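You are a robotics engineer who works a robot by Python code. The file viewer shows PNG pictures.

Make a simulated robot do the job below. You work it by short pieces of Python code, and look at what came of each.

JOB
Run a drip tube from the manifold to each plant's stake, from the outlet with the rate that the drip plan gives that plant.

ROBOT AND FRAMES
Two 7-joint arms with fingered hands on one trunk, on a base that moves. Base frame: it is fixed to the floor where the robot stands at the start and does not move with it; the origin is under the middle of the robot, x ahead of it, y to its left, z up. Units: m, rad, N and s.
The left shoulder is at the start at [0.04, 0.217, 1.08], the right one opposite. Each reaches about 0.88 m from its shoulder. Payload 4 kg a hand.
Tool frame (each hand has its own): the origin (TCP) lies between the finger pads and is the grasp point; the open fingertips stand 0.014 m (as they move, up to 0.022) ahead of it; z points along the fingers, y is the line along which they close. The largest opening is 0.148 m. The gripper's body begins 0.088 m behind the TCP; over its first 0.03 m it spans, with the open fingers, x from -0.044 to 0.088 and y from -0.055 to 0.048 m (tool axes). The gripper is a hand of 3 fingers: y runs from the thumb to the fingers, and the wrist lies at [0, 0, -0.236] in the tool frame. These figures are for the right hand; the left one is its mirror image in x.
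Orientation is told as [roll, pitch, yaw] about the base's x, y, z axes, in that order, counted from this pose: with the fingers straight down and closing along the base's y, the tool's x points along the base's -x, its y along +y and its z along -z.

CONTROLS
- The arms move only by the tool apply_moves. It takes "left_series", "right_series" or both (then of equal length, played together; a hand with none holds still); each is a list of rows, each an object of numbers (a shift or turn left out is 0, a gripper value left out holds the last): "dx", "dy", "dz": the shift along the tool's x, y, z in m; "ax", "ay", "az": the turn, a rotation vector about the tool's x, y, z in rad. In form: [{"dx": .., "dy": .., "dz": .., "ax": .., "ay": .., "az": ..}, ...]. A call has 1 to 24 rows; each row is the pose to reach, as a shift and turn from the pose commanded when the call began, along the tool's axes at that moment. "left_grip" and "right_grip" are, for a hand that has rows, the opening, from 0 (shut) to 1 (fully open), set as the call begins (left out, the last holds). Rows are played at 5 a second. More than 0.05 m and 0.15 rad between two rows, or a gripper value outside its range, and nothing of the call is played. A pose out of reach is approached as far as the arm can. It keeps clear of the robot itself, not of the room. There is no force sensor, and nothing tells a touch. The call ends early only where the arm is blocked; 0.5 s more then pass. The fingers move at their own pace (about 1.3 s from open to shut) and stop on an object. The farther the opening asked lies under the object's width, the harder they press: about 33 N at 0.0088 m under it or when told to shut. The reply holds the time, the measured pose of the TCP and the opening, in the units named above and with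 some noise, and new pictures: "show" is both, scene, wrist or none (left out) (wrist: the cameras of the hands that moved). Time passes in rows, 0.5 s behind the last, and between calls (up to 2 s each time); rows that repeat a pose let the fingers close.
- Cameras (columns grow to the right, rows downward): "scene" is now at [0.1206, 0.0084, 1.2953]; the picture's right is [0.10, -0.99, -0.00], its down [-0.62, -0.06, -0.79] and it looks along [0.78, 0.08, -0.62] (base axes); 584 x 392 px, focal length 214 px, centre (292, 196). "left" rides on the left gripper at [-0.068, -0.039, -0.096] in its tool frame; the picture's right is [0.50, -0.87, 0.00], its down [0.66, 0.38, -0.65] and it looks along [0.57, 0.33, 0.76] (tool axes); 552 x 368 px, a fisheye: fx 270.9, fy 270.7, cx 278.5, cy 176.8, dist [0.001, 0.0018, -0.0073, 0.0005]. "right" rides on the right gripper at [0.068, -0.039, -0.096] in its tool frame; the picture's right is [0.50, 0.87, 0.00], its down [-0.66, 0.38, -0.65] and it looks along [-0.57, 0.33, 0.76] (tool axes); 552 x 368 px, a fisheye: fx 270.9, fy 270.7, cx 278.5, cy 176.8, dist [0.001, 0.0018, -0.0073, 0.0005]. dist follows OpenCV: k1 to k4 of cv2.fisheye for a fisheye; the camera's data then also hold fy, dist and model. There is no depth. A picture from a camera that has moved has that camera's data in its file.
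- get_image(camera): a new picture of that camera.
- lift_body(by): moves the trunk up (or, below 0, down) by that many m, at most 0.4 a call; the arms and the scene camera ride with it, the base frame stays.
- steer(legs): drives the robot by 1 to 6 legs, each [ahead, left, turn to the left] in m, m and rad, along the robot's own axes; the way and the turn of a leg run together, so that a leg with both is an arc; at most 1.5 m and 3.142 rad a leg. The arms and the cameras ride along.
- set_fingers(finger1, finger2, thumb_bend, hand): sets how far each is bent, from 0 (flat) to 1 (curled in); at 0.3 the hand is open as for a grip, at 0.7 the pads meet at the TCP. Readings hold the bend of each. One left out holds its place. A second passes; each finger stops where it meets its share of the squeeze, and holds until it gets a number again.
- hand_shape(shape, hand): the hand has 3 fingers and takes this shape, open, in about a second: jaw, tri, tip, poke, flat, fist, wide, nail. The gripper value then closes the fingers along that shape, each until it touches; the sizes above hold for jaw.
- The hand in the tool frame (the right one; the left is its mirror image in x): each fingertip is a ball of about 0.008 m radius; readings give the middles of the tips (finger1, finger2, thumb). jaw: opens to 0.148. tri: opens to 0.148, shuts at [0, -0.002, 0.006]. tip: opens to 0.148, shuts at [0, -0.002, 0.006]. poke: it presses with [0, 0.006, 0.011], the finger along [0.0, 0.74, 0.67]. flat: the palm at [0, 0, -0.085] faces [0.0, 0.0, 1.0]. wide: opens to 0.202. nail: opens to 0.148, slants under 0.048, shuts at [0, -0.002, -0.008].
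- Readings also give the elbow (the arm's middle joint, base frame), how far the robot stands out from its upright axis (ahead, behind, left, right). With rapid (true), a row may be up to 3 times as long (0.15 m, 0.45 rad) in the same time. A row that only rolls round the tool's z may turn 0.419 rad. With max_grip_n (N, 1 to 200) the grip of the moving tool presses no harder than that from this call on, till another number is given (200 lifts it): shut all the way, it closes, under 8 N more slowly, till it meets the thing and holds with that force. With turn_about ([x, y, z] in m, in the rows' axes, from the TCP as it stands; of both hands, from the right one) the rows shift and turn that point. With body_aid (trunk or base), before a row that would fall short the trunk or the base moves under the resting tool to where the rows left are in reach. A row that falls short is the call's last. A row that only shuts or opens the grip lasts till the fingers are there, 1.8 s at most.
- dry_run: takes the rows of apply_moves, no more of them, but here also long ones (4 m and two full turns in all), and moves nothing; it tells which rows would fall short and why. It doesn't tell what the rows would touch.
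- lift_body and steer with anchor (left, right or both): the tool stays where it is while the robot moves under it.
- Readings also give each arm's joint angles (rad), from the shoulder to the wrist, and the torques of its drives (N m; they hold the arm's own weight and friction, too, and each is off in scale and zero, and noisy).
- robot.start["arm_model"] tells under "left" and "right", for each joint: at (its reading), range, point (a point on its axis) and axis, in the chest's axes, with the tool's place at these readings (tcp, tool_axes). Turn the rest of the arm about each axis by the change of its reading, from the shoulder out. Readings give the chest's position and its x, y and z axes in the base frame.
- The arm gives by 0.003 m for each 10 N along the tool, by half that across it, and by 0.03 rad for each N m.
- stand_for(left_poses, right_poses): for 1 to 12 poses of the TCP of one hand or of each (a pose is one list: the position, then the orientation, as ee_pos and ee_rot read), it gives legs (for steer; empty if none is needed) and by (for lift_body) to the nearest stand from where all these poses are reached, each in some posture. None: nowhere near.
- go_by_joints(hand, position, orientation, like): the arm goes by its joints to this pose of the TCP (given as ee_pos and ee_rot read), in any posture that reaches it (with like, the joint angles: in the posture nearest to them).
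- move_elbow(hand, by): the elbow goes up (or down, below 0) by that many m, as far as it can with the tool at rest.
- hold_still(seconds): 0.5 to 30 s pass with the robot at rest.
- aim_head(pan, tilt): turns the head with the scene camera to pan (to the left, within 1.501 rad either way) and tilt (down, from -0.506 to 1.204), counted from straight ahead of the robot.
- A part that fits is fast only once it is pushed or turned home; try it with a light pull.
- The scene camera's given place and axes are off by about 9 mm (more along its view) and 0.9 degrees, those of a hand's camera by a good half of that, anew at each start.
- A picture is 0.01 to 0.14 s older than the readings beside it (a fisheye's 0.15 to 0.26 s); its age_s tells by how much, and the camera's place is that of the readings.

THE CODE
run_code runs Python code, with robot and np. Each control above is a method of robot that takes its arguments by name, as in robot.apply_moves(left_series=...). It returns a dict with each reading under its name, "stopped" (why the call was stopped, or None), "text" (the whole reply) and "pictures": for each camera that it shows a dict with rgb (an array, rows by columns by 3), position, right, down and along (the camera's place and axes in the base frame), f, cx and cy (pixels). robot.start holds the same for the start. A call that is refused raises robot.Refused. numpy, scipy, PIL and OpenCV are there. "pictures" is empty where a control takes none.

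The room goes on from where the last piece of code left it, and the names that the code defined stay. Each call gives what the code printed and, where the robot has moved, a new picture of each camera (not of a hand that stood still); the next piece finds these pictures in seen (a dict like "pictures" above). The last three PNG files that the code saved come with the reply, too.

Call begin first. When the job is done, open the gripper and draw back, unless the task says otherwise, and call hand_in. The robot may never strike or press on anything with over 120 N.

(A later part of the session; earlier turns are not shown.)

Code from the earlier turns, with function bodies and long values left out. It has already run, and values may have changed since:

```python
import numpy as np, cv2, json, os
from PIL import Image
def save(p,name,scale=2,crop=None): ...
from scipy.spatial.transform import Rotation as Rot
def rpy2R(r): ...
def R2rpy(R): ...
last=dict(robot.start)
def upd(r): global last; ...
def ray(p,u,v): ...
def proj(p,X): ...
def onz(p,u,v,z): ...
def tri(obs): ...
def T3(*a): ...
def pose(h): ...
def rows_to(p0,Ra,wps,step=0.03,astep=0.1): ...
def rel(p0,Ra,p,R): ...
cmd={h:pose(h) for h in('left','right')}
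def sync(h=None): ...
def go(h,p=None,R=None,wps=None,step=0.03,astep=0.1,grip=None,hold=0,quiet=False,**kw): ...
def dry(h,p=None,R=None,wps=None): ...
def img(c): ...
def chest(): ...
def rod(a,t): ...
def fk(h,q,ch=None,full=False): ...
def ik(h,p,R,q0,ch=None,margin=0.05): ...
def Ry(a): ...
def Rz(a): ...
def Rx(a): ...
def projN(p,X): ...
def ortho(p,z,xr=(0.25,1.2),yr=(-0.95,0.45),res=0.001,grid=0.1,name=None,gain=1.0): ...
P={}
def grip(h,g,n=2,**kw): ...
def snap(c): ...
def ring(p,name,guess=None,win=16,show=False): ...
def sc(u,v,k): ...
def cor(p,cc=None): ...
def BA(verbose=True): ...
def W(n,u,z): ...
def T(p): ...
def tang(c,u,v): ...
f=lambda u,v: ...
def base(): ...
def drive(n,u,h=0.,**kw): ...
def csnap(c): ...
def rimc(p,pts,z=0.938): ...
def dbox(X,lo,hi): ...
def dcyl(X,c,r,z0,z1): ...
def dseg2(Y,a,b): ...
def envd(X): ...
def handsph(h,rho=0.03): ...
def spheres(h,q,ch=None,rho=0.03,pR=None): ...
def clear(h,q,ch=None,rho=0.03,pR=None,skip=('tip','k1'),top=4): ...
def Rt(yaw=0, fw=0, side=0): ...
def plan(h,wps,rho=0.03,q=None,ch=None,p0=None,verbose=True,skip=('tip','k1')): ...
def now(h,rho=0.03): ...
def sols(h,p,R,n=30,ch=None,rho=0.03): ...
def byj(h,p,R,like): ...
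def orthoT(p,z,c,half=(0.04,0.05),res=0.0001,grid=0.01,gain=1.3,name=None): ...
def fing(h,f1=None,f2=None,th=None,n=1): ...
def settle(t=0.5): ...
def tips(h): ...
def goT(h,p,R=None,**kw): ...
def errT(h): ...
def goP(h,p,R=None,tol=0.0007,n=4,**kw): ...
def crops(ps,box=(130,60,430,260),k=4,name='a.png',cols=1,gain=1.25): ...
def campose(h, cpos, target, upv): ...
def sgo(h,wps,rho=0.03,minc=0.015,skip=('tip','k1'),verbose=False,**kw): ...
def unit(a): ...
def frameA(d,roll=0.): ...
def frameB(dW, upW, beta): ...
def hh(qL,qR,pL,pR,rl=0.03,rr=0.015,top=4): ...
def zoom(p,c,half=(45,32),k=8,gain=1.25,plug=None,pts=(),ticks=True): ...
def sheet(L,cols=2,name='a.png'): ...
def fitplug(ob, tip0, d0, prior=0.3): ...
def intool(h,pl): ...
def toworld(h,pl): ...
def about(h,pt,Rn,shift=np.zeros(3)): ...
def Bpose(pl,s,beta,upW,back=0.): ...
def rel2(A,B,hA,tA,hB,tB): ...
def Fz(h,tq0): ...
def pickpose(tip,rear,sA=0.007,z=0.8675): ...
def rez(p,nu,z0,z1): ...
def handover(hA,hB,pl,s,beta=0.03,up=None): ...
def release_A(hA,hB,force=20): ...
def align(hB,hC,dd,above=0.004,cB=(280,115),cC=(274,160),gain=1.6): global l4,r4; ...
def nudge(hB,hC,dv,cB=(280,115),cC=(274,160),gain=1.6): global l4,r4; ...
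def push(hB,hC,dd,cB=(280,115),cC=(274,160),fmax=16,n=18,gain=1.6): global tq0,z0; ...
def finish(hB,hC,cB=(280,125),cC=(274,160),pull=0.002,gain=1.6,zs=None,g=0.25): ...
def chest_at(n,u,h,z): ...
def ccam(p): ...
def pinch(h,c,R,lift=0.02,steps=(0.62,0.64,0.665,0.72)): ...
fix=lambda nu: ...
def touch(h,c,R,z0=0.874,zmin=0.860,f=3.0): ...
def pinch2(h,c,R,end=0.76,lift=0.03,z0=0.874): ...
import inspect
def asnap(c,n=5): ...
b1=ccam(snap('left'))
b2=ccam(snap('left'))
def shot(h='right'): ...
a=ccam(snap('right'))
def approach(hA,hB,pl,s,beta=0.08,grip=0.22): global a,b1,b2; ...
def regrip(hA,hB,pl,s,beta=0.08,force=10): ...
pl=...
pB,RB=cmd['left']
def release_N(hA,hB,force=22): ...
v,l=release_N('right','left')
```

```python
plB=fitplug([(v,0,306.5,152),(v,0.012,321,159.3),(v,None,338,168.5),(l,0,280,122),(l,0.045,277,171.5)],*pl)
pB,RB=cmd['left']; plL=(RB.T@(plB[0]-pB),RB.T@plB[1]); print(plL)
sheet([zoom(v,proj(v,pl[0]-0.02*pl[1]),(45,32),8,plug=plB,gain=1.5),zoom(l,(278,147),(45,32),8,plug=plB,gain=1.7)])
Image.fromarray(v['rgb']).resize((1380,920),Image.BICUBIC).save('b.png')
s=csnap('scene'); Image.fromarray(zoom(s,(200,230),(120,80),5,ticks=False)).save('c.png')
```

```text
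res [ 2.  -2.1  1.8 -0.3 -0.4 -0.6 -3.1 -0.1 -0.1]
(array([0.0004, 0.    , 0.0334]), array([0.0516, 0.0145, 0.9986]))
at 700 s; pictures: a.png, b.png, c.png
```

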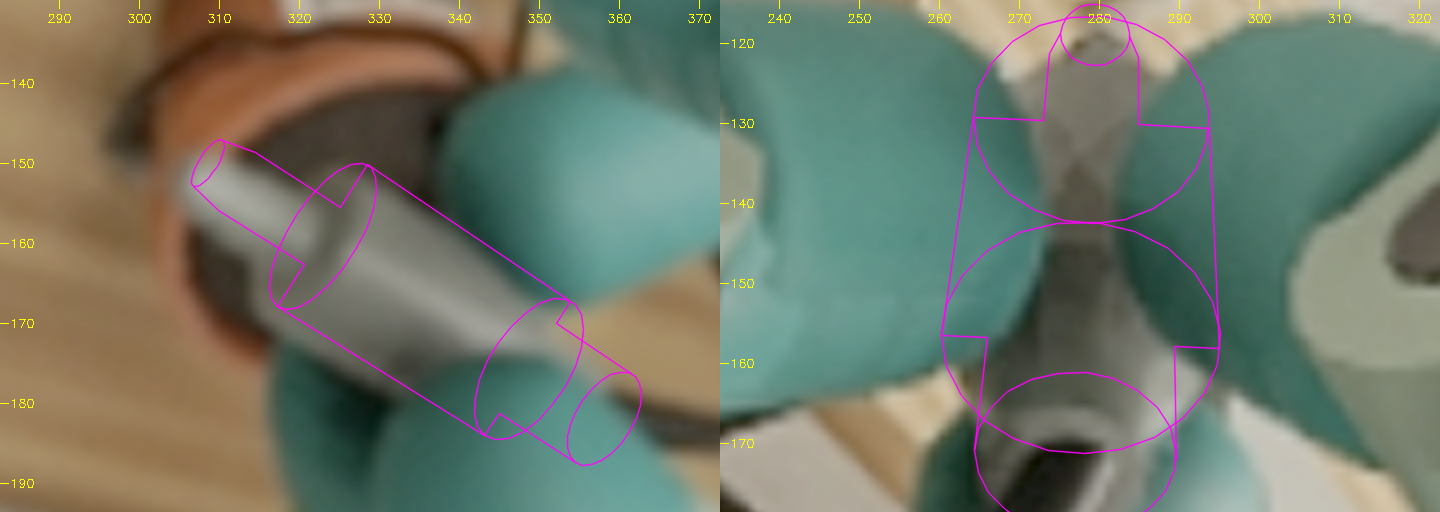

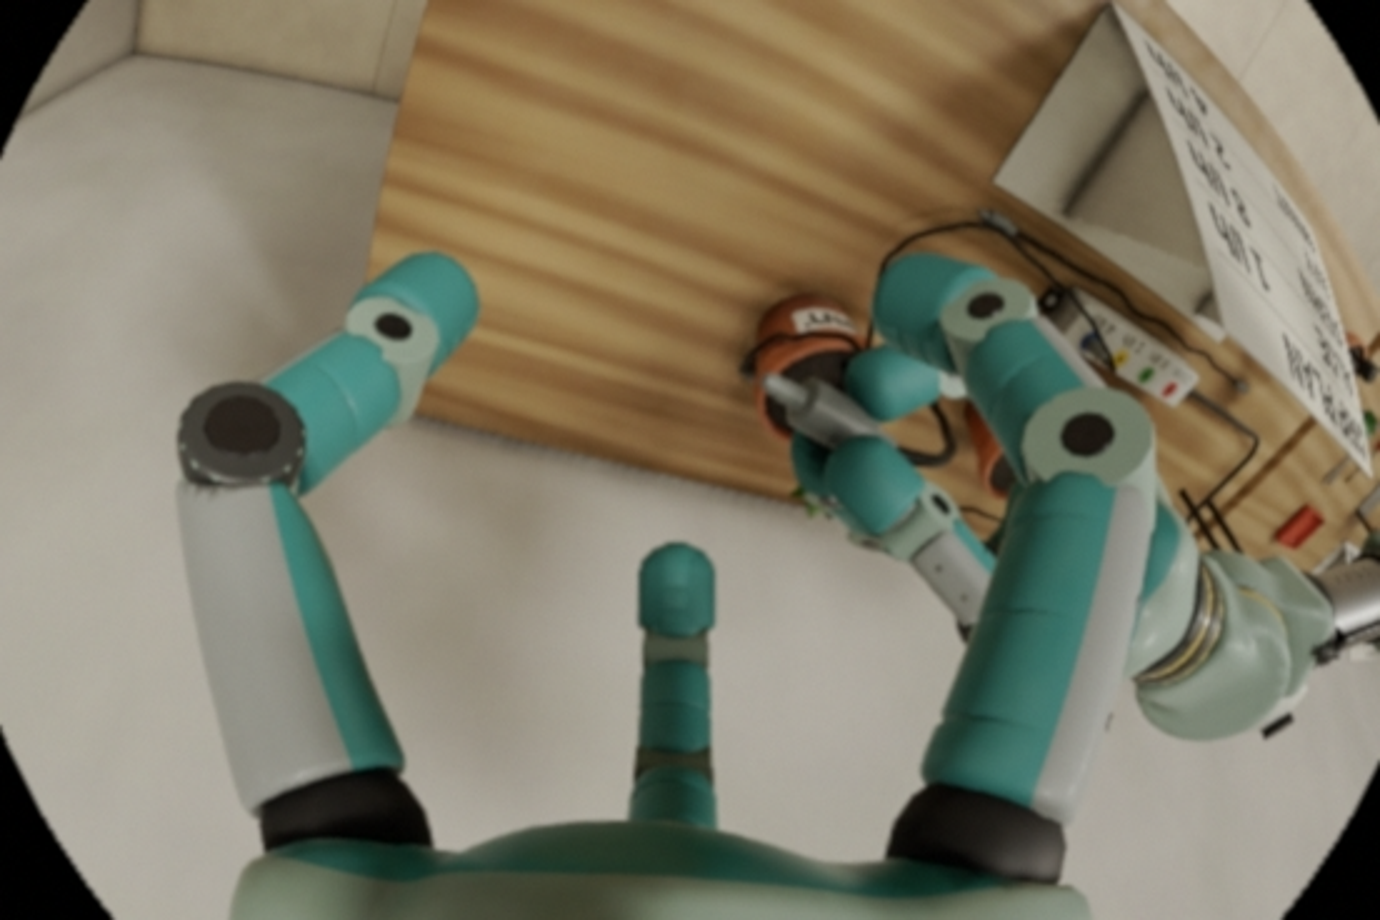

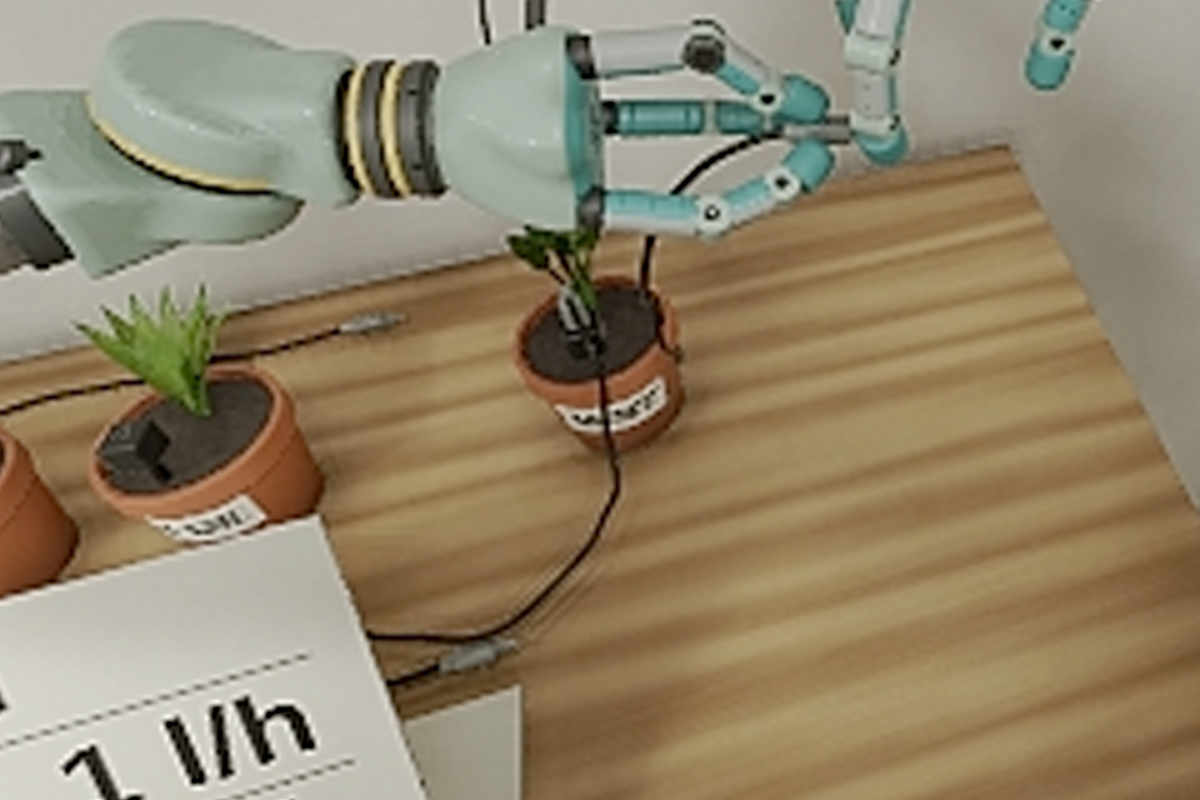

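```python
sgo('right',[(W(0.5,-1.0,1.27),Rt(0.1)),(W(0.36,-1.12,1.27),Rt(0.1))])
pB,RB=cmd['left']
wps=[(W(0.58,-0.86,1.24),Rt(-0.15,0,-1.2)),(W(0.57,-0.88,1.22),Rt(-0.15,0,-0.6)),(W(0.57,-0.88,1.22),Rt(-0.15)),(W(0.57,-0.88,1.24),Rt(1.4)),(W(0.60,-0.86,1.24),Rt(2.85))]
print(T(RB[:,2]),T(wps[0][1][:,2]),T(RB[:,1]),T(wps[0][1][:,1]))
plan('left',wps)
```

```text
right [ 0.3587 -1.1214  1.2709] err [-0.0013 -0.0014  0.0009] q [2.18, 1.051, -1.702, 2.077, -1.892, 2.197, 1.494] way (0.327, 'sign', 'k2') now (0.451, 'table', 'k2')
[-0.1191 -0.9804 -0.1568] [ 0.     -0.932  -0.3624] [ 0.019   0.1557 -0.9876] [ 0.1494  0.3583 -0.9216]
[ 0.58 -0.86  1.24] ik 0.000 q [ 1.82  0.76 -1.93  1.9  -0.56  0.3  -1.26] elb [ 0.49 -0.38  1.39] 
   way [(0.125, 'sign', 'wrist'), (0.202, 'strut', 'wrist2'), (0.231, 'mint_plant', 'wrist')] end [(0.16, 'sign', 'wrist'), (0.246, 'strut', 'wrist2')]
[ 0.57 -0.88  1.22] ik 0.000 q [ 2.28  0.31 -2.37  1.74 -0.63  0.59 -0.97] elb [ 0.46 -0.52  1.54] 
   way [(0.202, 'sign', 'wrist'), (0.289, 'mint_plant', 'k2'), (0.293, 'strut', 'wrist')] end [(0.269, 'sign', 'palm'), (0.303, 'mint_plant', 'k2')]
[ 0.57 -0.88  1.22] ik 0.000 q [ 2.33 -0.13 -2.52  1.33 -0.77  1.3  -1.1 ] elb [ 0.42 -0.67  1.56] 
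   way [(0.286, 'sign', 'k2'), (0.31, 'mint_plant', 'k2'), (0.332, 'mint_stake', 'k2')] end [(0.303, 'sign', 'k2'), (0.324, 'mint_plant', 'k2')]
[ 0.57 -0.88  1.24] ik 0.000 q [ 2.36 -0.13 -2.52  1.3  -0.76  1.36  0.41] elb [ 0.41 -0.67  1.56] 
   way [(0.296, 'sign', 'k2'), (0.332, 'wall', 'cam'), (0.341, 'mint_plant', 'k2')] end [(0.3, 'sign', 'k2'), (0.351, 'mint_plant', 'k2')]
[ 0.6  -0.86  1.24] ik 0.000 q [ 2.31 -0.08 -2.52  1.23 -0.84  1.42  1.79] elb [ 0.43 -0.65  1.55] 
   way [(0.293, 'sign', 'k2'), (0.313, 'mint_plant', 'k2'), (0.332, 'wall', 'wrist')] end [(0.293, 'sign', 'k2'), (0.313, 'mint_plant', 'k2')]
at 703 s; pictures: scene, right
```

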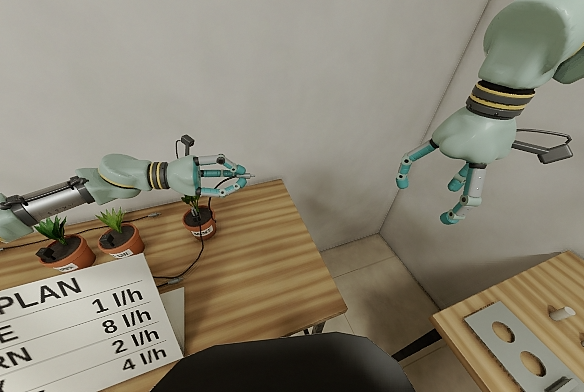

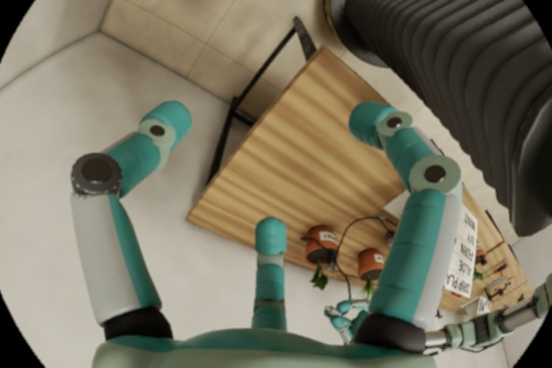

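```python
sgo('left',wps[:3],step=0.02); settle(); print(last['left_gripper_width'])
s=csnap('scene'); Image.fromarray(zoom(s,(240,220),(120,80),5,ticks=False)).save('a.png')
```

```text
left [ 0.5694 -0.8819  1.2184] err [-0.0006 -0.0019 -0.0016] q [2.248, -0.007, -2.279, 1.349, -1.089, 1.421, -0.955] way (0.115, 'sign', 'wrist2') now (0.304, 'sign', 'k2')
0.0104
at 710 s; pictures: scene, left, a.png
```

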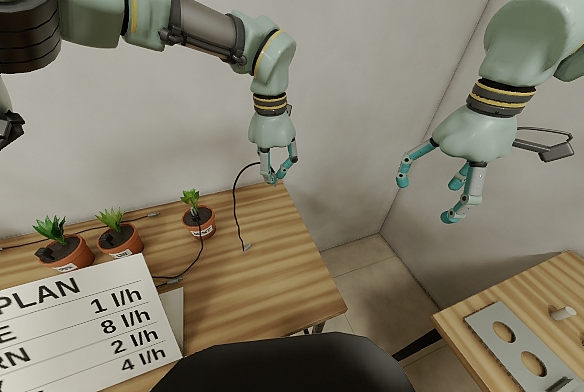

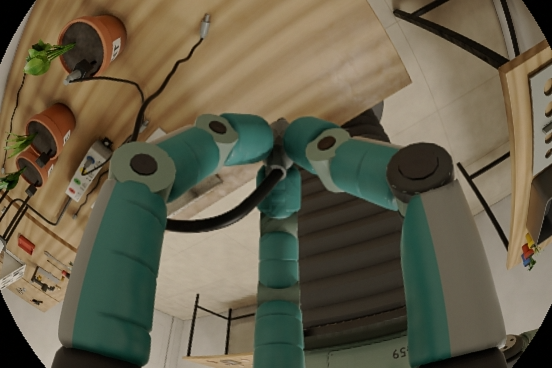

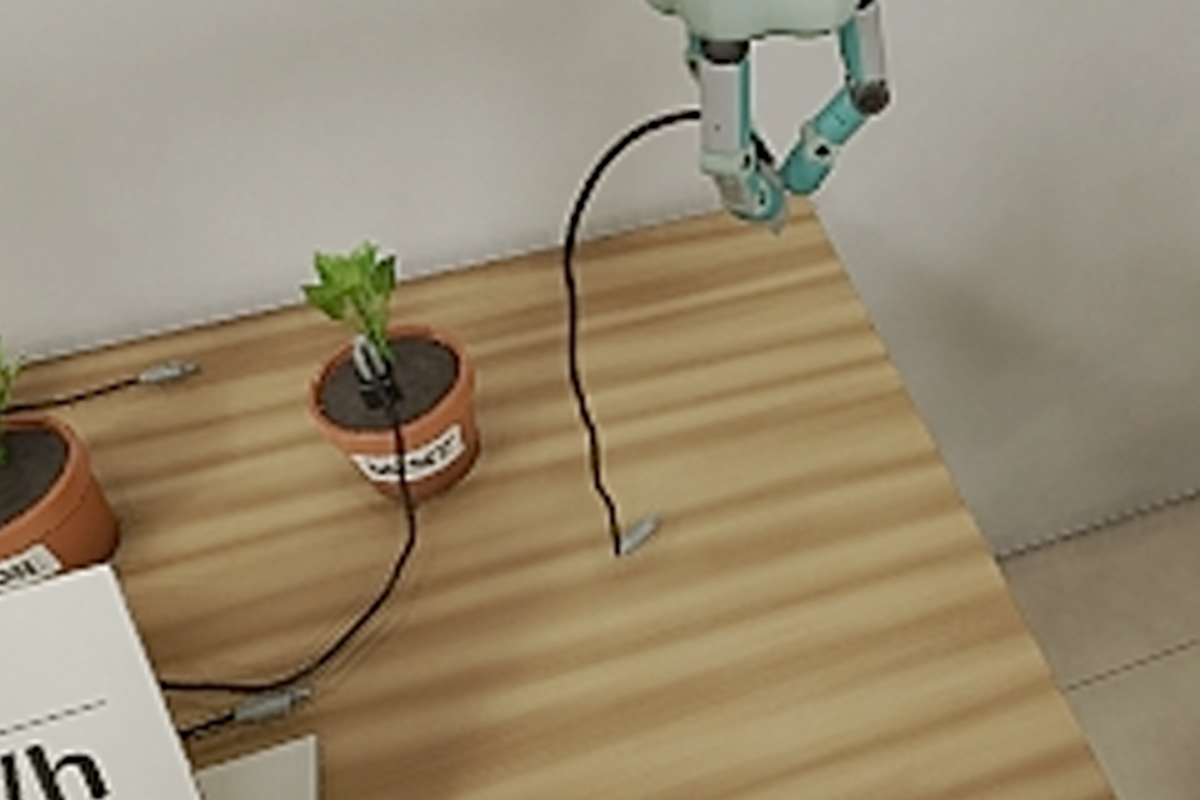

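```python
sgo('left',[(W(0.62,-0.86,1.22),Rt(0.6)),(W(0.65,-0.81,1.22),Rt(1.4)),(W(0.64,-0.76,1.22),Rt(2.1)),(W(0.61,-0.73,1.22),Rt(2.85))],step=0.02,astep=0.12)
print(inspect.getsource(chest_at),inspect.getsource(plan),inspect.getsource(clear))
print({k:T(v).round(4).tolist() for k,v in P.items()})
```

```text
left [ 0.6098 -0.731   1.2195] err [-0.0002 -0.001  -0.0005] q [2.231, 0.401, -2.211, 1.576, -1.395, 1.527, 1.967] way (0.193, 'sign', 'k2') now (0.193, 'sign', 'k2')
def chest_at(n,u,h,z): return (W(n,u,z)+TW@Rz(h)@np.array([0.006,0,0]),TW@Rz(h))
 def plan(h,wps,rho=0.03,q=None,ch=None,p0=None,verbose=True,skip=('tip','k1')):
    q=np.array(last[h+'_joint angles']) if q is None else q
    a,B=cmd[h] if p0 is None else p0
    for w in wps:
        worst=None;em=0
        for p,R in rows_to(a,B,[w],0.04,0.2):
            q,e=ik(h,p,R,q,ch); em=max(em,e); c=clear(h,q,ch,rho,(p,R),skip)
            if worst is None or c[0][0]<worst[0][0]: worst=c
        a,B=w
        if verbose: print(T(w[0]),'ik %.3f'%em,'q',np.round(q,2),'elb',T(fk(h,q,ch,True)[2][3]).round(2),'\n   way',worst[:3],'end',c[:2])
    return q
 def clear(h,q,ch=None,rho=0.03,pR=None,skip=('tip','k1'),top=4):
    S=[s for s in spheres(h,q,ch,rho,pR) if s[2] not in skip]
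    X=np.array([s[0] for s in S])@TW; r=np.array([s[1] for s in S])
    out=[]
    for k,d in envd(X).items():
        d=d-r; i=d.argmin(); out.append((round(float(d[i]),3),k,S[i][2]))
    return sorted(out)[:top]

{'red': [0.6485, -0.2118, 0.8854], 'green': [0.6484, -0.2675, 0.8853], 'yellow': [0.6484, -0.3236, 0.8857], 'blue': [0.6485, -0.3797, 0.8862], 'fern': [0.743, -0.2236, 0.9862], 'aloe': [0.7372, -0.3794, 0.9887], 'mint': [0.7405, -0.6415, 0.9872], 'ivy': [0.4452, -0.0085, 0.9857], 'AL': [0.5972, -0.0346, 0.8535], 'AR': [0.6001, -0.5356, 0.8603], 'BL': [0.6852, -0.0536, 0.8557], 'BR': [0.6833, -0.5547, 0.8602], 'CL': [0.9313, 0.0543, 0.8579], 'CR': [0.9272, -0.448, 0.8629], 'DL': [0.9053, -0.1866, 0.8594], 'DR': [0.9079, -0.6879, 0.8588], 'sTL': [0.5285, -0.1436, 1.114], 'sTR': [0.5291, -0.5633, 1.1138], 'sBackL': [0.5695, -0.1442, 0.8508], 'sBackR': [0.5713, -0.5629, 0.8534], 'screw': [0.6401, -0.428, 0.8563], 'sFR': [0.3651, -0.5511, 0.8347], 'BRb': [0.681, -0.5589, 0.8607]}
at 716 s; pictures: scene, left
```

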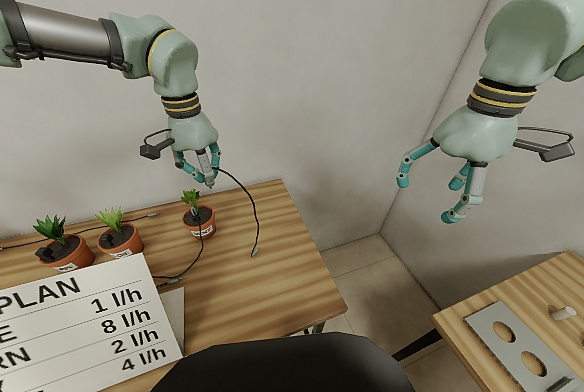

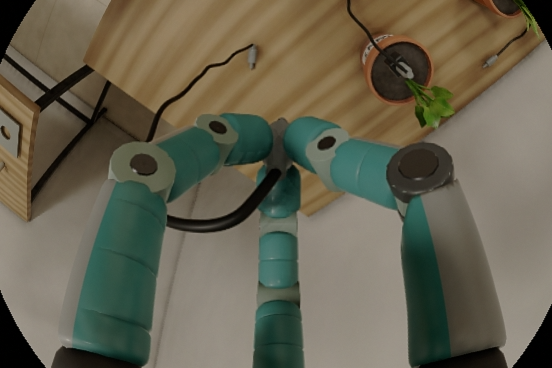

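```python
cz=last['chest']['position'][2] if isinstance(last.get('chest'),dict) else None
print([k for k in last if 'chest' in k], cz)
cz=1.33
for bu in(-0.70,-0.62,-0.55):
  ch=chest_at(0.095,bu,0,cz); print('--- base u',bu)
  plan('left',[(W(0.63,-0.55,1.10),Rt(2.85)),(W(0.648,-0.40,1.06),Rt(2.85)),(W(0.648,-0.3236,1.02),Rt(2.85)),(W(0.648,-0.3236,0.907),Rt(2.85))],ch=ch)
  cp=campose('right',np.array([0.665,-0.60,0.97]),[0.648,-0.3236,0.89],[0,0,-1])
  print(T(cp[0])); 
  plan('right',[(W(0.6,-0.8,1.15),Rt(0.6)),cp],ch=ch,rho=0.05)
```

```text
['chest position', 'chest axes'] None
--- base u -0.7
[ 0.63 -0.55  1.1 ] ik 0.000 q [ 1.98  0.4  -2.26  1.59 -1.5   1.28  1.87] elb [ 0.46 -0.36  1.45] 
   way [(0.042, 'sign', 'k2'), (0.121, 'strut', 'k2'), (0.138, 'mint_plant', 'k2')] end [(0.042, 'sign', 'k2'), (0.121, 'strut', 'k2')]
[ 0.648 -0.4    1.06 ] ik 0.000 q [ 1.94  0.65 -2.36  1.48 -1.53  1.25  1.55] elb [ 0.43 -0.28  1.42] 
   way [(0.043, 'sign', 'k2'), (0.103, 'strut', 'k2'), (0.142, 'mint_plant', 'k2')] end [(0.056, 'sign', 'cam'), (0.098, 'aloe_plant', 'k2')]
[ 0.648  -0.3236  1.02  ] ik 0.000 q [ 1.85  0.75 -2.39  1.36 -1.52  1.21  1.37] elb [ 0.41 -0.25  1.39] 
   way [(0.036, 'sign', 'cam'), (0.07, 'aloe_stake', 'k2'), (0.078, 'aloe_plant', 'k2')] end [(0.036, 'sign', 'cam'), (0.07, 'aloe_stake', 'k2')]
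[ 0.648  -0.3236  0.907 ] ik 0.000 q [ 1.58  0.69 -2.34  1.2  -1.5   1.02  1.39] elb [ 0.43 -0.27  1.31] 
   way [(0.03, 'aloe_stake', 'k2'), (0.047, 'aloe', 'k2'), (0.054, 'sign', 'cam')] end [(0.03, 'aloe', 'k2'), (0.03, 'aloe_stake', 'k2')]
[ 0.658  -0.4822  0.9323]
[ 0.6  -0.8   1.15] ik 0.000 q [ 1.76  0.45 -1.68  1.67 -1.98  1.85  1.59] elb [ 0.47 -1.05  1.39] 
   way [(0.204, 'sign', 'k2'), (0.217, 'mint_plant', 'k2'), (0.233, 'mint_stake', 'k2')] end [(0.204, 'sign', 'k2'), (0.217, 'mint_plant', 'k2')]
[ 0.658  -0.4822  0.9323] ik 0.000 q [ 1.17 -0.33 -1.4   0.39 -1.8   1.2   0.66] elb [ 0.45 -0.77  1.21] 
   way [(0.039, 'mint_stake', 'k2'), (0.07, 'sign', 'palm'), (0.072, 'mint_plant', 'k2')] end [(0.04, 'mint_stake', 'cam'), (0.047, 'mint', 'cam')]
--- base u -0.62
[ 0.63 -0.55  1.1 ] ik 0.000 q [ 1.95  0.22 -2.21  1.5  -1.47  1.29  1.96] elb [ 0.48 -0.34  1.45] 
   way [(0.042, 'sign', 'k2'), (0.121, 'strut', 'k2'), (0.138, 'mint_plant', 'k2')] end [(0.042, 'sign', 'k2'), (0.121, 'strut', 'k2')]
[ 0.648 -0.4    1.06 ] ik 0.000 q [ 1.92  0.5  -2.32  1.51 -1.52  1.23  1.73] elb [ 0.45 -0.25  1.42] 
   way [(0.043, 'sign', 'k2'), (0.103, 'strut', 'k2'), (0.142, 'mint_plant', 'k2')] end [(0.056, 'sign', 'cam'), (0.098, 'aloe_plant', 'k2')]
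[ 0.648  -0.3236  1.02  ] ik 0.000 q [ 1.86  0.63 -2.37  1.46 -1.54  1.17  1.59] elb [ 0.44 -0.2   1.4 ] 
   way [(0.036, 'sign', 'cam'), (0.07, 'aloe_stake', 'k2'), (0.078, 'aloe_plant', 'k2')] end [(0.036, 'sign', 'cam'), (0.07, 'aloe_stake', 'k2')]
[ 0.648  -0.3236  0.907 ] ik 0.000 q [ 1.6   0.57 -2.35  1.3  -1.56  1.    1.63] elb [ 0.46 -0.22  1.32] 
   way [(0.03, 'aloe_stake', 'k2'), (0.047, 'aloe', 'k2'), (0.054, 'sign', 'cam')] end [(0.03, 'aloe', 'k2'), (0.03, 'aloe_stake', 'k2')]
[ 0.658  -0.4822  0.9323]
[ 0.6  -0.8   1.15] ik 0.001 q [ 1.94  0.61 -1.96  1.73 -1.78  1.63  1.52] elb [ 0.44 -1.02  1.44] 
   way [(0.204, 'sign', 'k2'), (0.217, 'mint_plant', 'k2'), (0.233, 'mint_stake', 'k2')] end [(0.204, 'sign', 'k2'), (0.217, 'mint_plant', 'k2')]
[ 0.658  -0.4822  0.9323] ik 0.000 q [ 1.23 -0.   -1.64  0.88 -1.6   1.06  0.88] elb [ 0.48 -0.8   1.21] 
   way [(0.039, 'mint_stake', 'k2'), (0.07, 'sign', 'palm'), (0.072, 'mint_plant', 'k2')] end [(0.04, 'mint_stake', 'cam'), (0.047, 'mint', 'cam')]
--- base u -0.55
[ 0.63 -0.55  1.1 ] ik 0.000 q [ 1.92  0.06 -2.17  1.37 -1.43  1.33  1.99] elb [ 0.49 -0.34  1.44] 
   way [(0.042, 'sign', 'k2'), (0.121, 'strut', 'k2'), (0.138, 'mint_plant', 'k2')] end [(0.042, 'sign', 'k2'), (0.121, 'strut', 'k2')]
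[ 0.648 -0.4    1.06 ] ik 0.000 q [ 1.9   0.36 -2.28  1.49 -1.5   1.23  1.84] elb [ 0.47 -0.22  1.43] 
   way [(0.043, 'sign', 'k2'), (0.103, 'strut', 'k2'), (0.142, 'mint_plant', 'k2')] end [(0.056, 'sign', 'cam'), (0.098, 'aloe_plant', 'k2')]
[ 0.648  -0.3236  1.02  ] ik 0.000 q [ 1.84  0.5  -2.34  1.49 -1.54  1.16  1.75] elb [ 0.46 -0.18  1.4 ] 
   way [(0.036, 'sign', 'cam'), (0.07, 'aloe_stake', 'k2'), (0.078, 'aloe_plant', 'k2')] end [(0.036, 'sign', 'cam'), (0.07, 'aloe_stake', 'k2')]
[ 0.648  -0.3236  0.907 ] ik 0.000 q [ 1.6   0.45 -2.34  1.34 -1.58  0.99  1.8 ] elb [ 0.48 -0.19  1.32] 
   way [(0.03, 'aloe_stake', 'k2'), (0.047, 'aloe', 'k2'), (0.054, 'sign', 'cam')] end [(0.03, 'aloe', 'k2'), (0.03, 'aloe_stake', 'k2')]
[ 0.658  -0.4822  0.9323]
[ 0.6  -0.8   1.15] ik 0.002 q [ 1.6   0.79 -1.44  1.73 -2.26  2.13  1.18] elb [ 0.41 -1.    1.34] 
   way [(0.204, 'sign', 'k2'), (0.217, 'mint_plant', 'k2'), (0.233, 'mint_stake', 'k2')] end [(0.204, 'sign', 'k2'), (0.217, 'mint_plant', 'k2')]
[ 0.658  -0.4822  0.9323] ik 0.000 q [ 1.04  0.16 -1.2   1.06 -2.1   1.37  0.79] elb [ 0.46 -0.79  1.16] 
   way [(0.039, 'mint_stake', 'k2'), (0.07, 'sign', 'palm'), (0.072, 'mint_plant', 'k2')] end [(0.04, 'mint_stake', 'cam'), (0.047, 'mint', 'cam')]
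at 716 s; pictures: none, as the robot has not moved
```

```python
drive(0.07,-0.74,0.0,anchor='left'); drive(0.095,-0.60,0.0,anchor='left')
print(T(pose('left')[0]),T(pose('right')[0]),last['left_gripper_width'],last['chest position'])
sgo('left',[(W(0.615,-0.68,1.12),Rt(2.85))],step=0.02); settle()
```

```text
base [ 0.0672 -0.7349  0.0069] [0.598, 0.276, 0.298, 0.589]
base [ 0.0998 -0.5967 -0.0061] [0.572, 0.276, 0.28, 0.589]
[ 0.6103 -0.7287  1.2204] [ 0.4715 -0.9023  1.2706] 0.0111 [0.2271, -0.5674, 1.3211]
left [ 0.6154 -0.6796  1.1188] err [ 0.0004  0.0004 -0.0012] q [1.962, -0.093, -2.103, 1.283, -1.407, 1.407, 2.039] way (0.104, 'sign', 'cam') now (0.103, 'sign', 'cam')
at 731 s; pictures: scene, right, left
```

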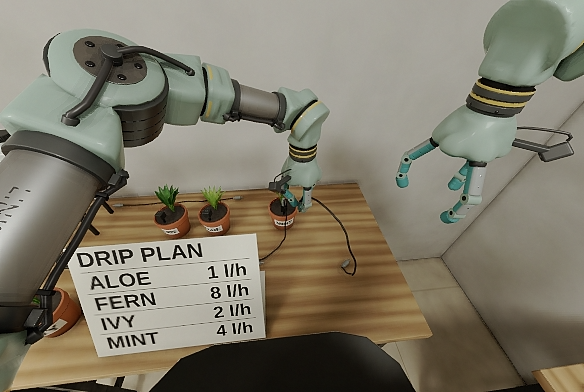

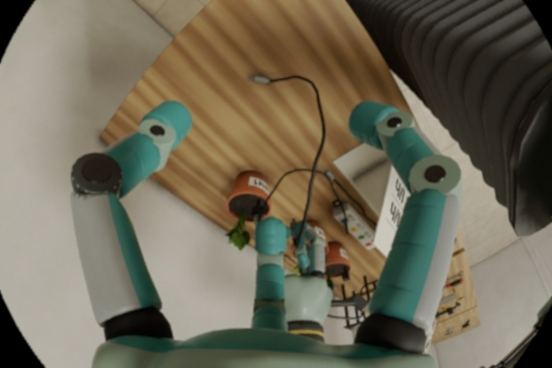

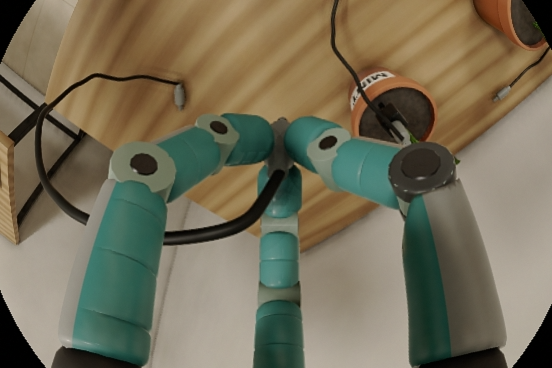

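```python
sgo('left',[(W(0.645,-0.60,1.07),Rt(2.85)),(W(0.65,-0.45,1.035),Rt(2.85)),(W(0.648,-0.3236,1.02),Rt(2.85)),(W(0.648,-0.3236,0.96),Rt(2.85))],step=0.018); settle()
print(last['left_gripper_width'])
l=ccam(snap('left')); Image.fromarray(zoom(l,(278,110),(120,80),5,pts=[P['yellow'],P['green'],P['blue']])).save('a.png')
```

```text
left [ 0.6476 -0.3226  0.9583] err [-0.0004  0.001  -0.0017] q [1.676, 0.656, -2.201, 1.47, -1.747, 1.192, 1.702] way (0.031, 'aloe_stake', 'k2') now (0.032, 'aloe_stake', 'k2')
0.0105
at 738 s; pictures: scene, left, a.png
```

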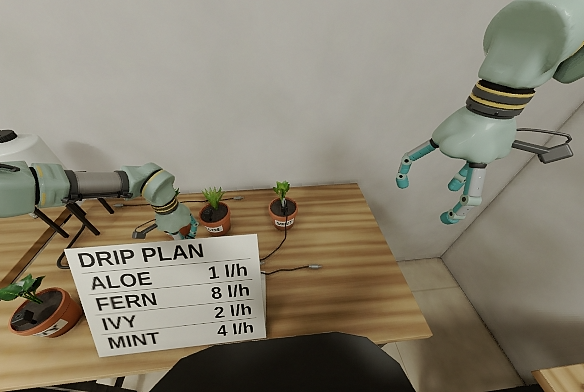

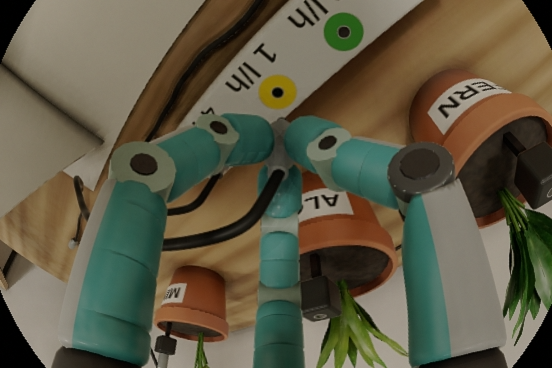

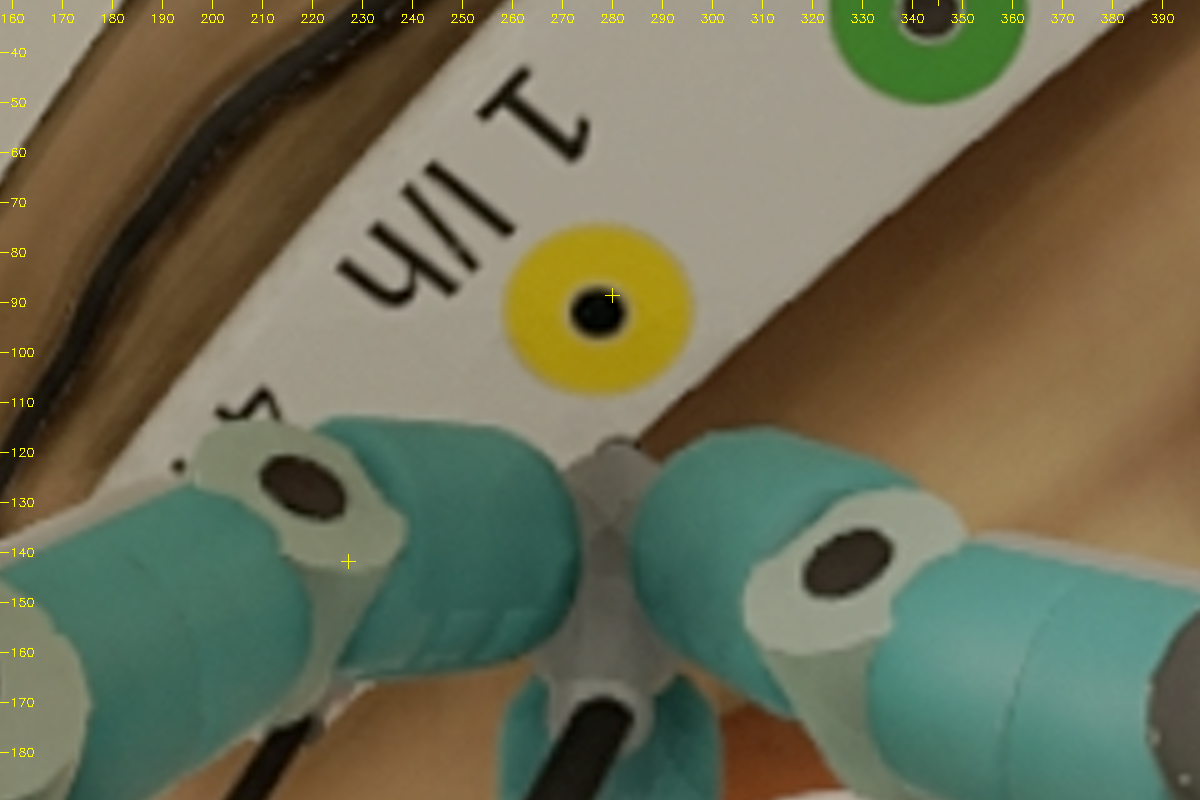

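```python
cp=campose('right',np.array([0.655,-0.60,1.05]),[0.648,-0.3236,0.885],[0,0,-1]); print(T(cp[0]))
sgo('right',[(W(0.58,-0.75,1.18),Rt(0.8)),(cp[0]+W(0,-0.06,0.07),cp[1]),cp],rho=0.05,grip=0.5)
go('left',W(0.649,-0.3255,0.933),quiet=True,step=0.008); settle()
l4=ccam(snap('left')); r4=ccam(snap('right'))
cC=proj(r4,P['yellow']+[0,0,0.008]); print(cC)
sheet([zoom(l4,(280,115),(36,28),10,gain=1.4),zoom(r4,cC,(36,28),10,gain=1.4)])
```

```text
[ 0.6526 -0.4954  0.9835]
right [ 0.6542 -0.4902  0.9812] err [ 0.0016  0.0053 -0.0023] q [1.365, 0.016, -1.6, 1.094, -1.967, 1.382, 1.147] way (0.069, 'sign', 'k2') now (0.073, 'sign', 'palm')
[273.5445 182.35  ]
at 747 s; pictures: scene, right, left, a.png
```

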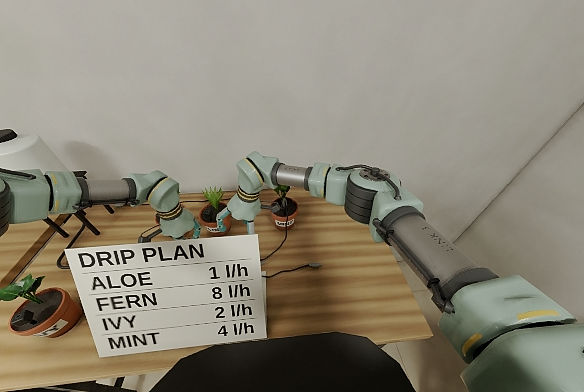

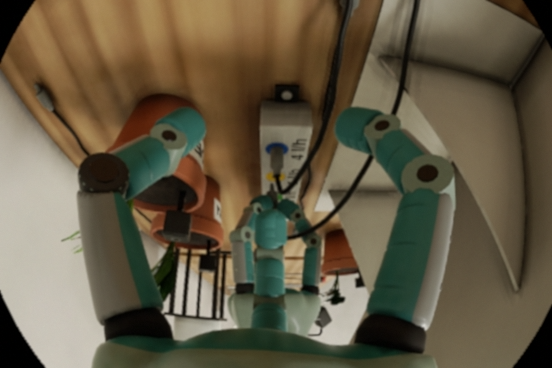

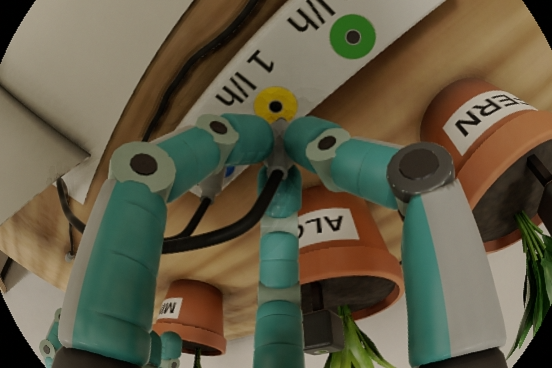

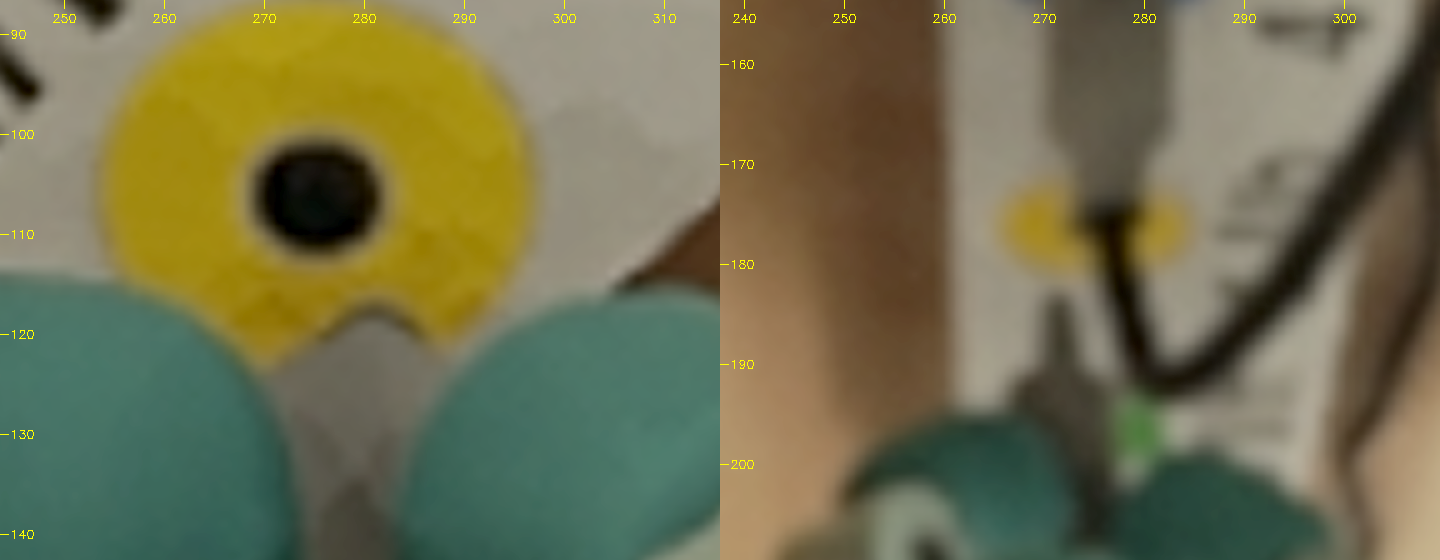

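```python
cp=campose('right',np.array([0.705,-0.575,1.035]),[0.648,-0.3236,0.875],[0,0,-1]); print(T(cp[0]))
sgo('right',[cp],rho=0.045,step=0.015); settle()
l4=ccam(snap('left')); r4=ccam(snap('right'))
cC=proj(r4,P['yellow']+[0,0,0.012]); print(cC)
sheet([zoom(l4,(280,115),(36,28),10,gain=1.4),zoom(r4,cC,(36,28),10,gain=1.4)])
```

```text
[ 0.6824 -0.4741  0.9667]
right [ 0.6851 -0.471   0.9657] err [ 0.0027  0.0031 -0.001 ] q [1.354, -0.22, -1.62, 0.552, -1.838, 1.471, 0.585] way (0.053, 'mint_plant', 'cam') now (0.052, 'mint_plant', 'cam')
[273.1507 193.3459]
at 749 s; pictures: scene, right, a.png
```

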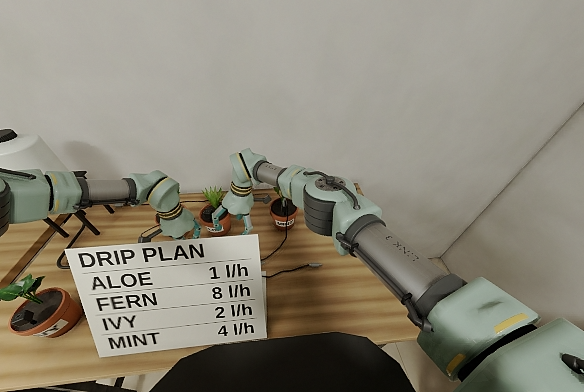

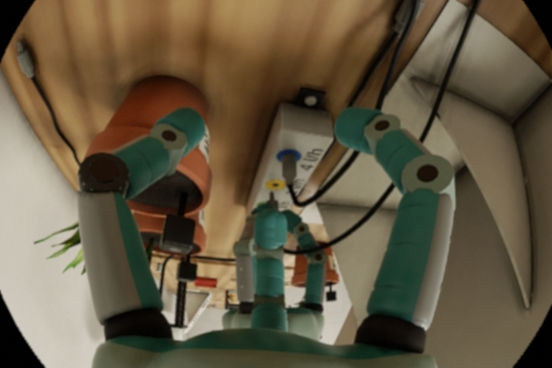

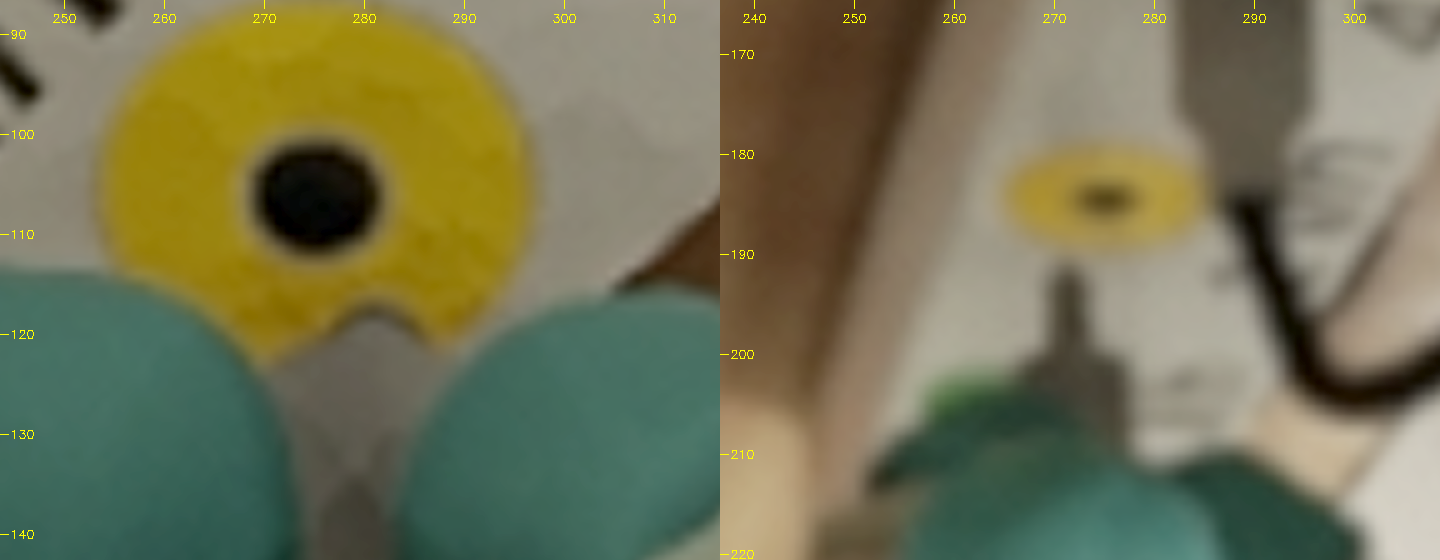

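```python
pB,RB=cmd['left']
dd=rel2(l4,r4,(275.2,106.2),(281,120.8),(275.1,184.6),(271.4,191.7))
plB=fitplug([(l4,0,281,120.8),(l4,0.045,279,173),(r4,0,271.4,191.7),(r4,0.012,272.1,202.3)],pB+RB@plL[0],RB@plL[1])
plL=(RB.T@(plB[0]-pB),RB.T@plB[1]); print(plL,T(plB[1]))
sheet([zoom(l4,(280,145),(45,45),7,gain=1.4,plug=plB),zoom(r4,cC,(45,45),7,gain=1.4,plug=plB)])
```

```text
hole [ 0.6468 -0.3262  0.8876] tip-hole mm [ 4.4928 -0.4882 10.1047] [array([0.2, 0.1]), array([ 0.1, -0. ])] [array([-0.4, -0.2]), array([-0.2,  0. ])]
res [-0.3 -0.1 -0.  -0.1 -0.1  0.5 -0.7 -0.2]
(array([0.0023, 0.0004, 0.0349]), array([0.0485, 0.015 , 0.9987])) [ 0.0422 -0.0283 -0.9987]
at 749 s; pictures: a.png
```

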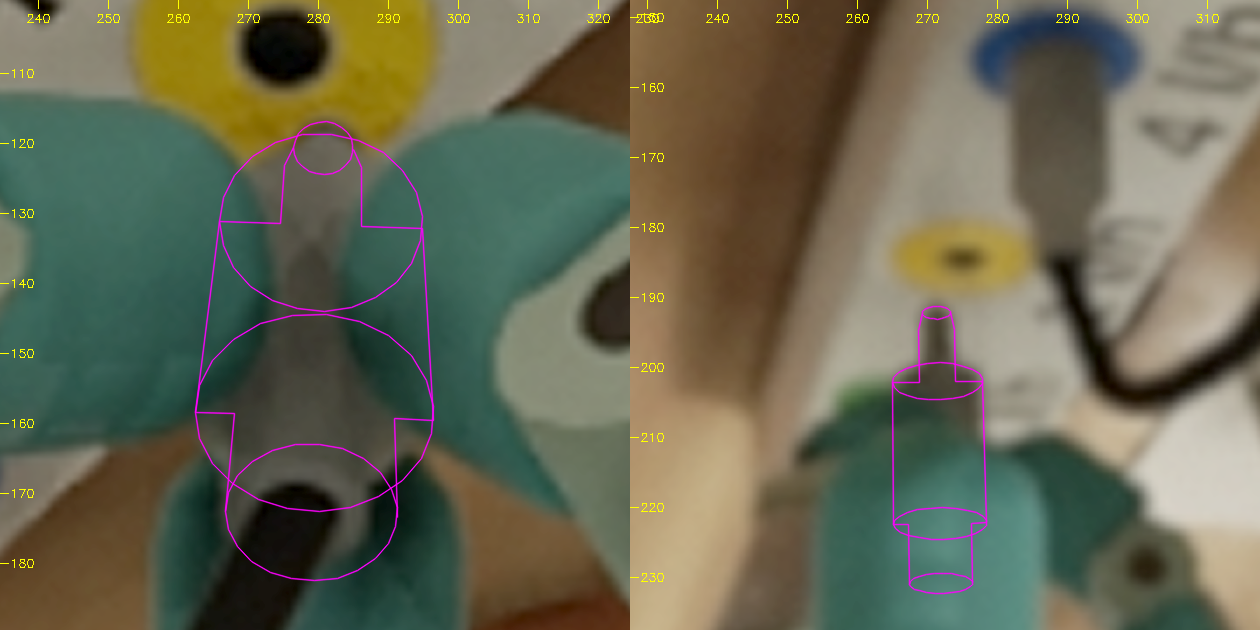

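```python
def upright(h,plL):
    p,R=cmd[h]; dW=R@plL[1]; ax=np.cross(dW,[0,0,-1.]); Rn=Rot.from_rotvec(ax).as_matrix()@R
    go(h,wps=[about(h,plL[0],Rn)],quiet=True,step=0.005,astep=0.03)
upright('left',plL)
nudge('left','right',(-dd[0],-dd[1],0.004-dd[2]),cB=(280,115),cC=(275,190),gain=1.4)
```

```text
cmd [ 0.646 -0.326  0.927] err [0.0017 0.0008 0.0006]
at 752 s; pictures: scene, left, a.png
```

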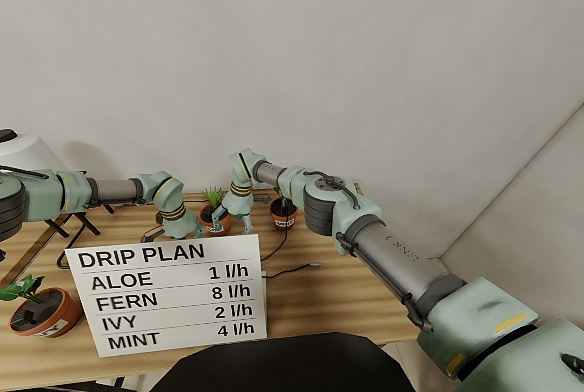

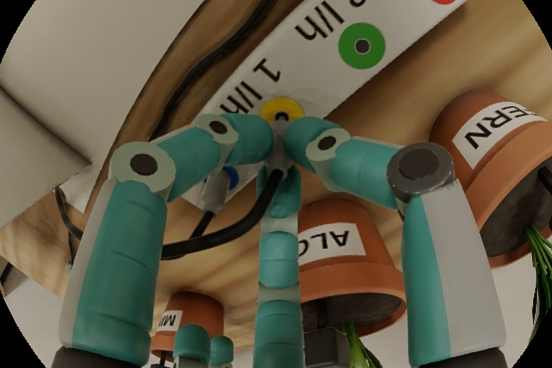

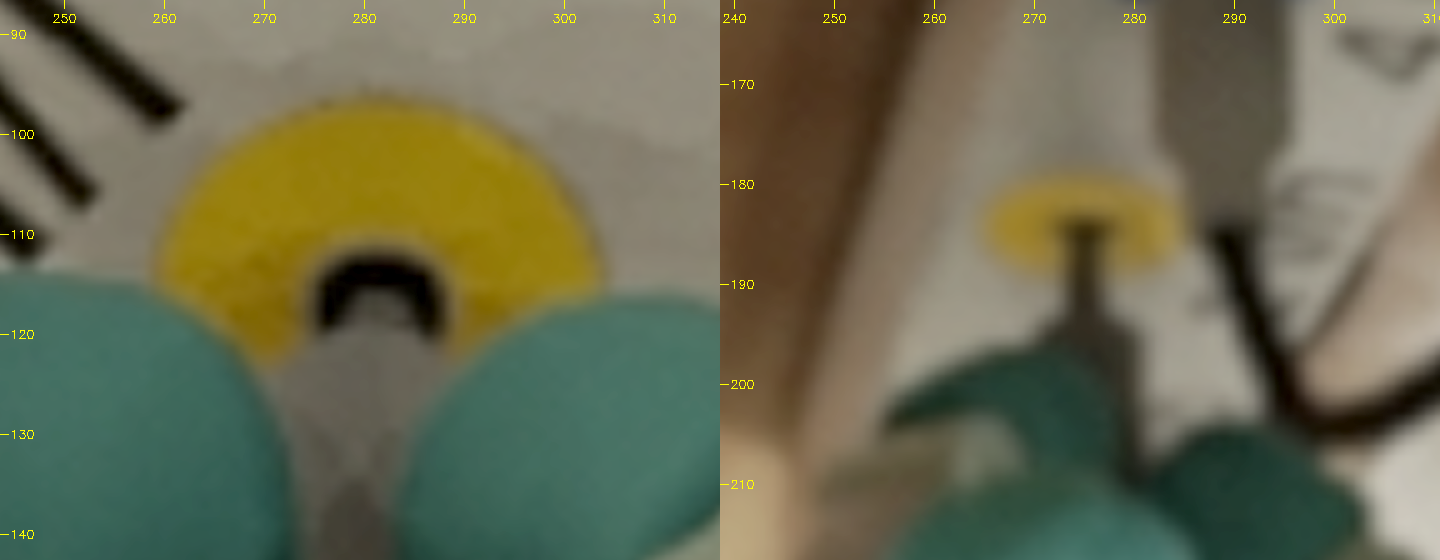

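```python
dd=rel2(l4,r4,(281.6,117.5),(281.3,119.7),(275.1,184.6),(275.1,186.0))
ok=push('left','right',dd,cB=(280,120),cC=(275,190),gain=1.4)
```

```text
hole [ 0.6487 -0.3245  0.8881] tip-hole mm [ 0.0919 -0.3266  2.0129] [array([-2.1, -1.1]), array([-1.1,  0.2])] [array([-2.2, -1.1]), array([-1.2,  0.3])]
cmd -0.0 depth 1.2 [-0.5  0.7  1.1] 0.0102
cmd 2.0 depth 2.3 [-2.1  1.   3.5] 0.0103
cmd 4.0 depth 4.5 [-1.7  2.   4.4] 0.0104
cmd 6.0 depth 6.3 [0.1 0.7 3.8] 0.0111
cmd 8.0 depth 6.6 [0.4 0.7 3.5] 0.011
cmd 10.0 depth 7.3 [-1.   0.9  8. ] 0.0112
cmd 12.0 depth 7.2 [-1.7  0.2 10.9] 0.011
cmd 14.0 depth 8.6 [-3.4  2.  14.2] 0.0115
cmd 16.0 depth 8.6 [-2.8  2.1 14.7] 0.0113
cmd 18.0 depth 11.1 [-1.6  2.3 17.6] 0.0124
at 763 s; pictures: scene, left, a.png
```

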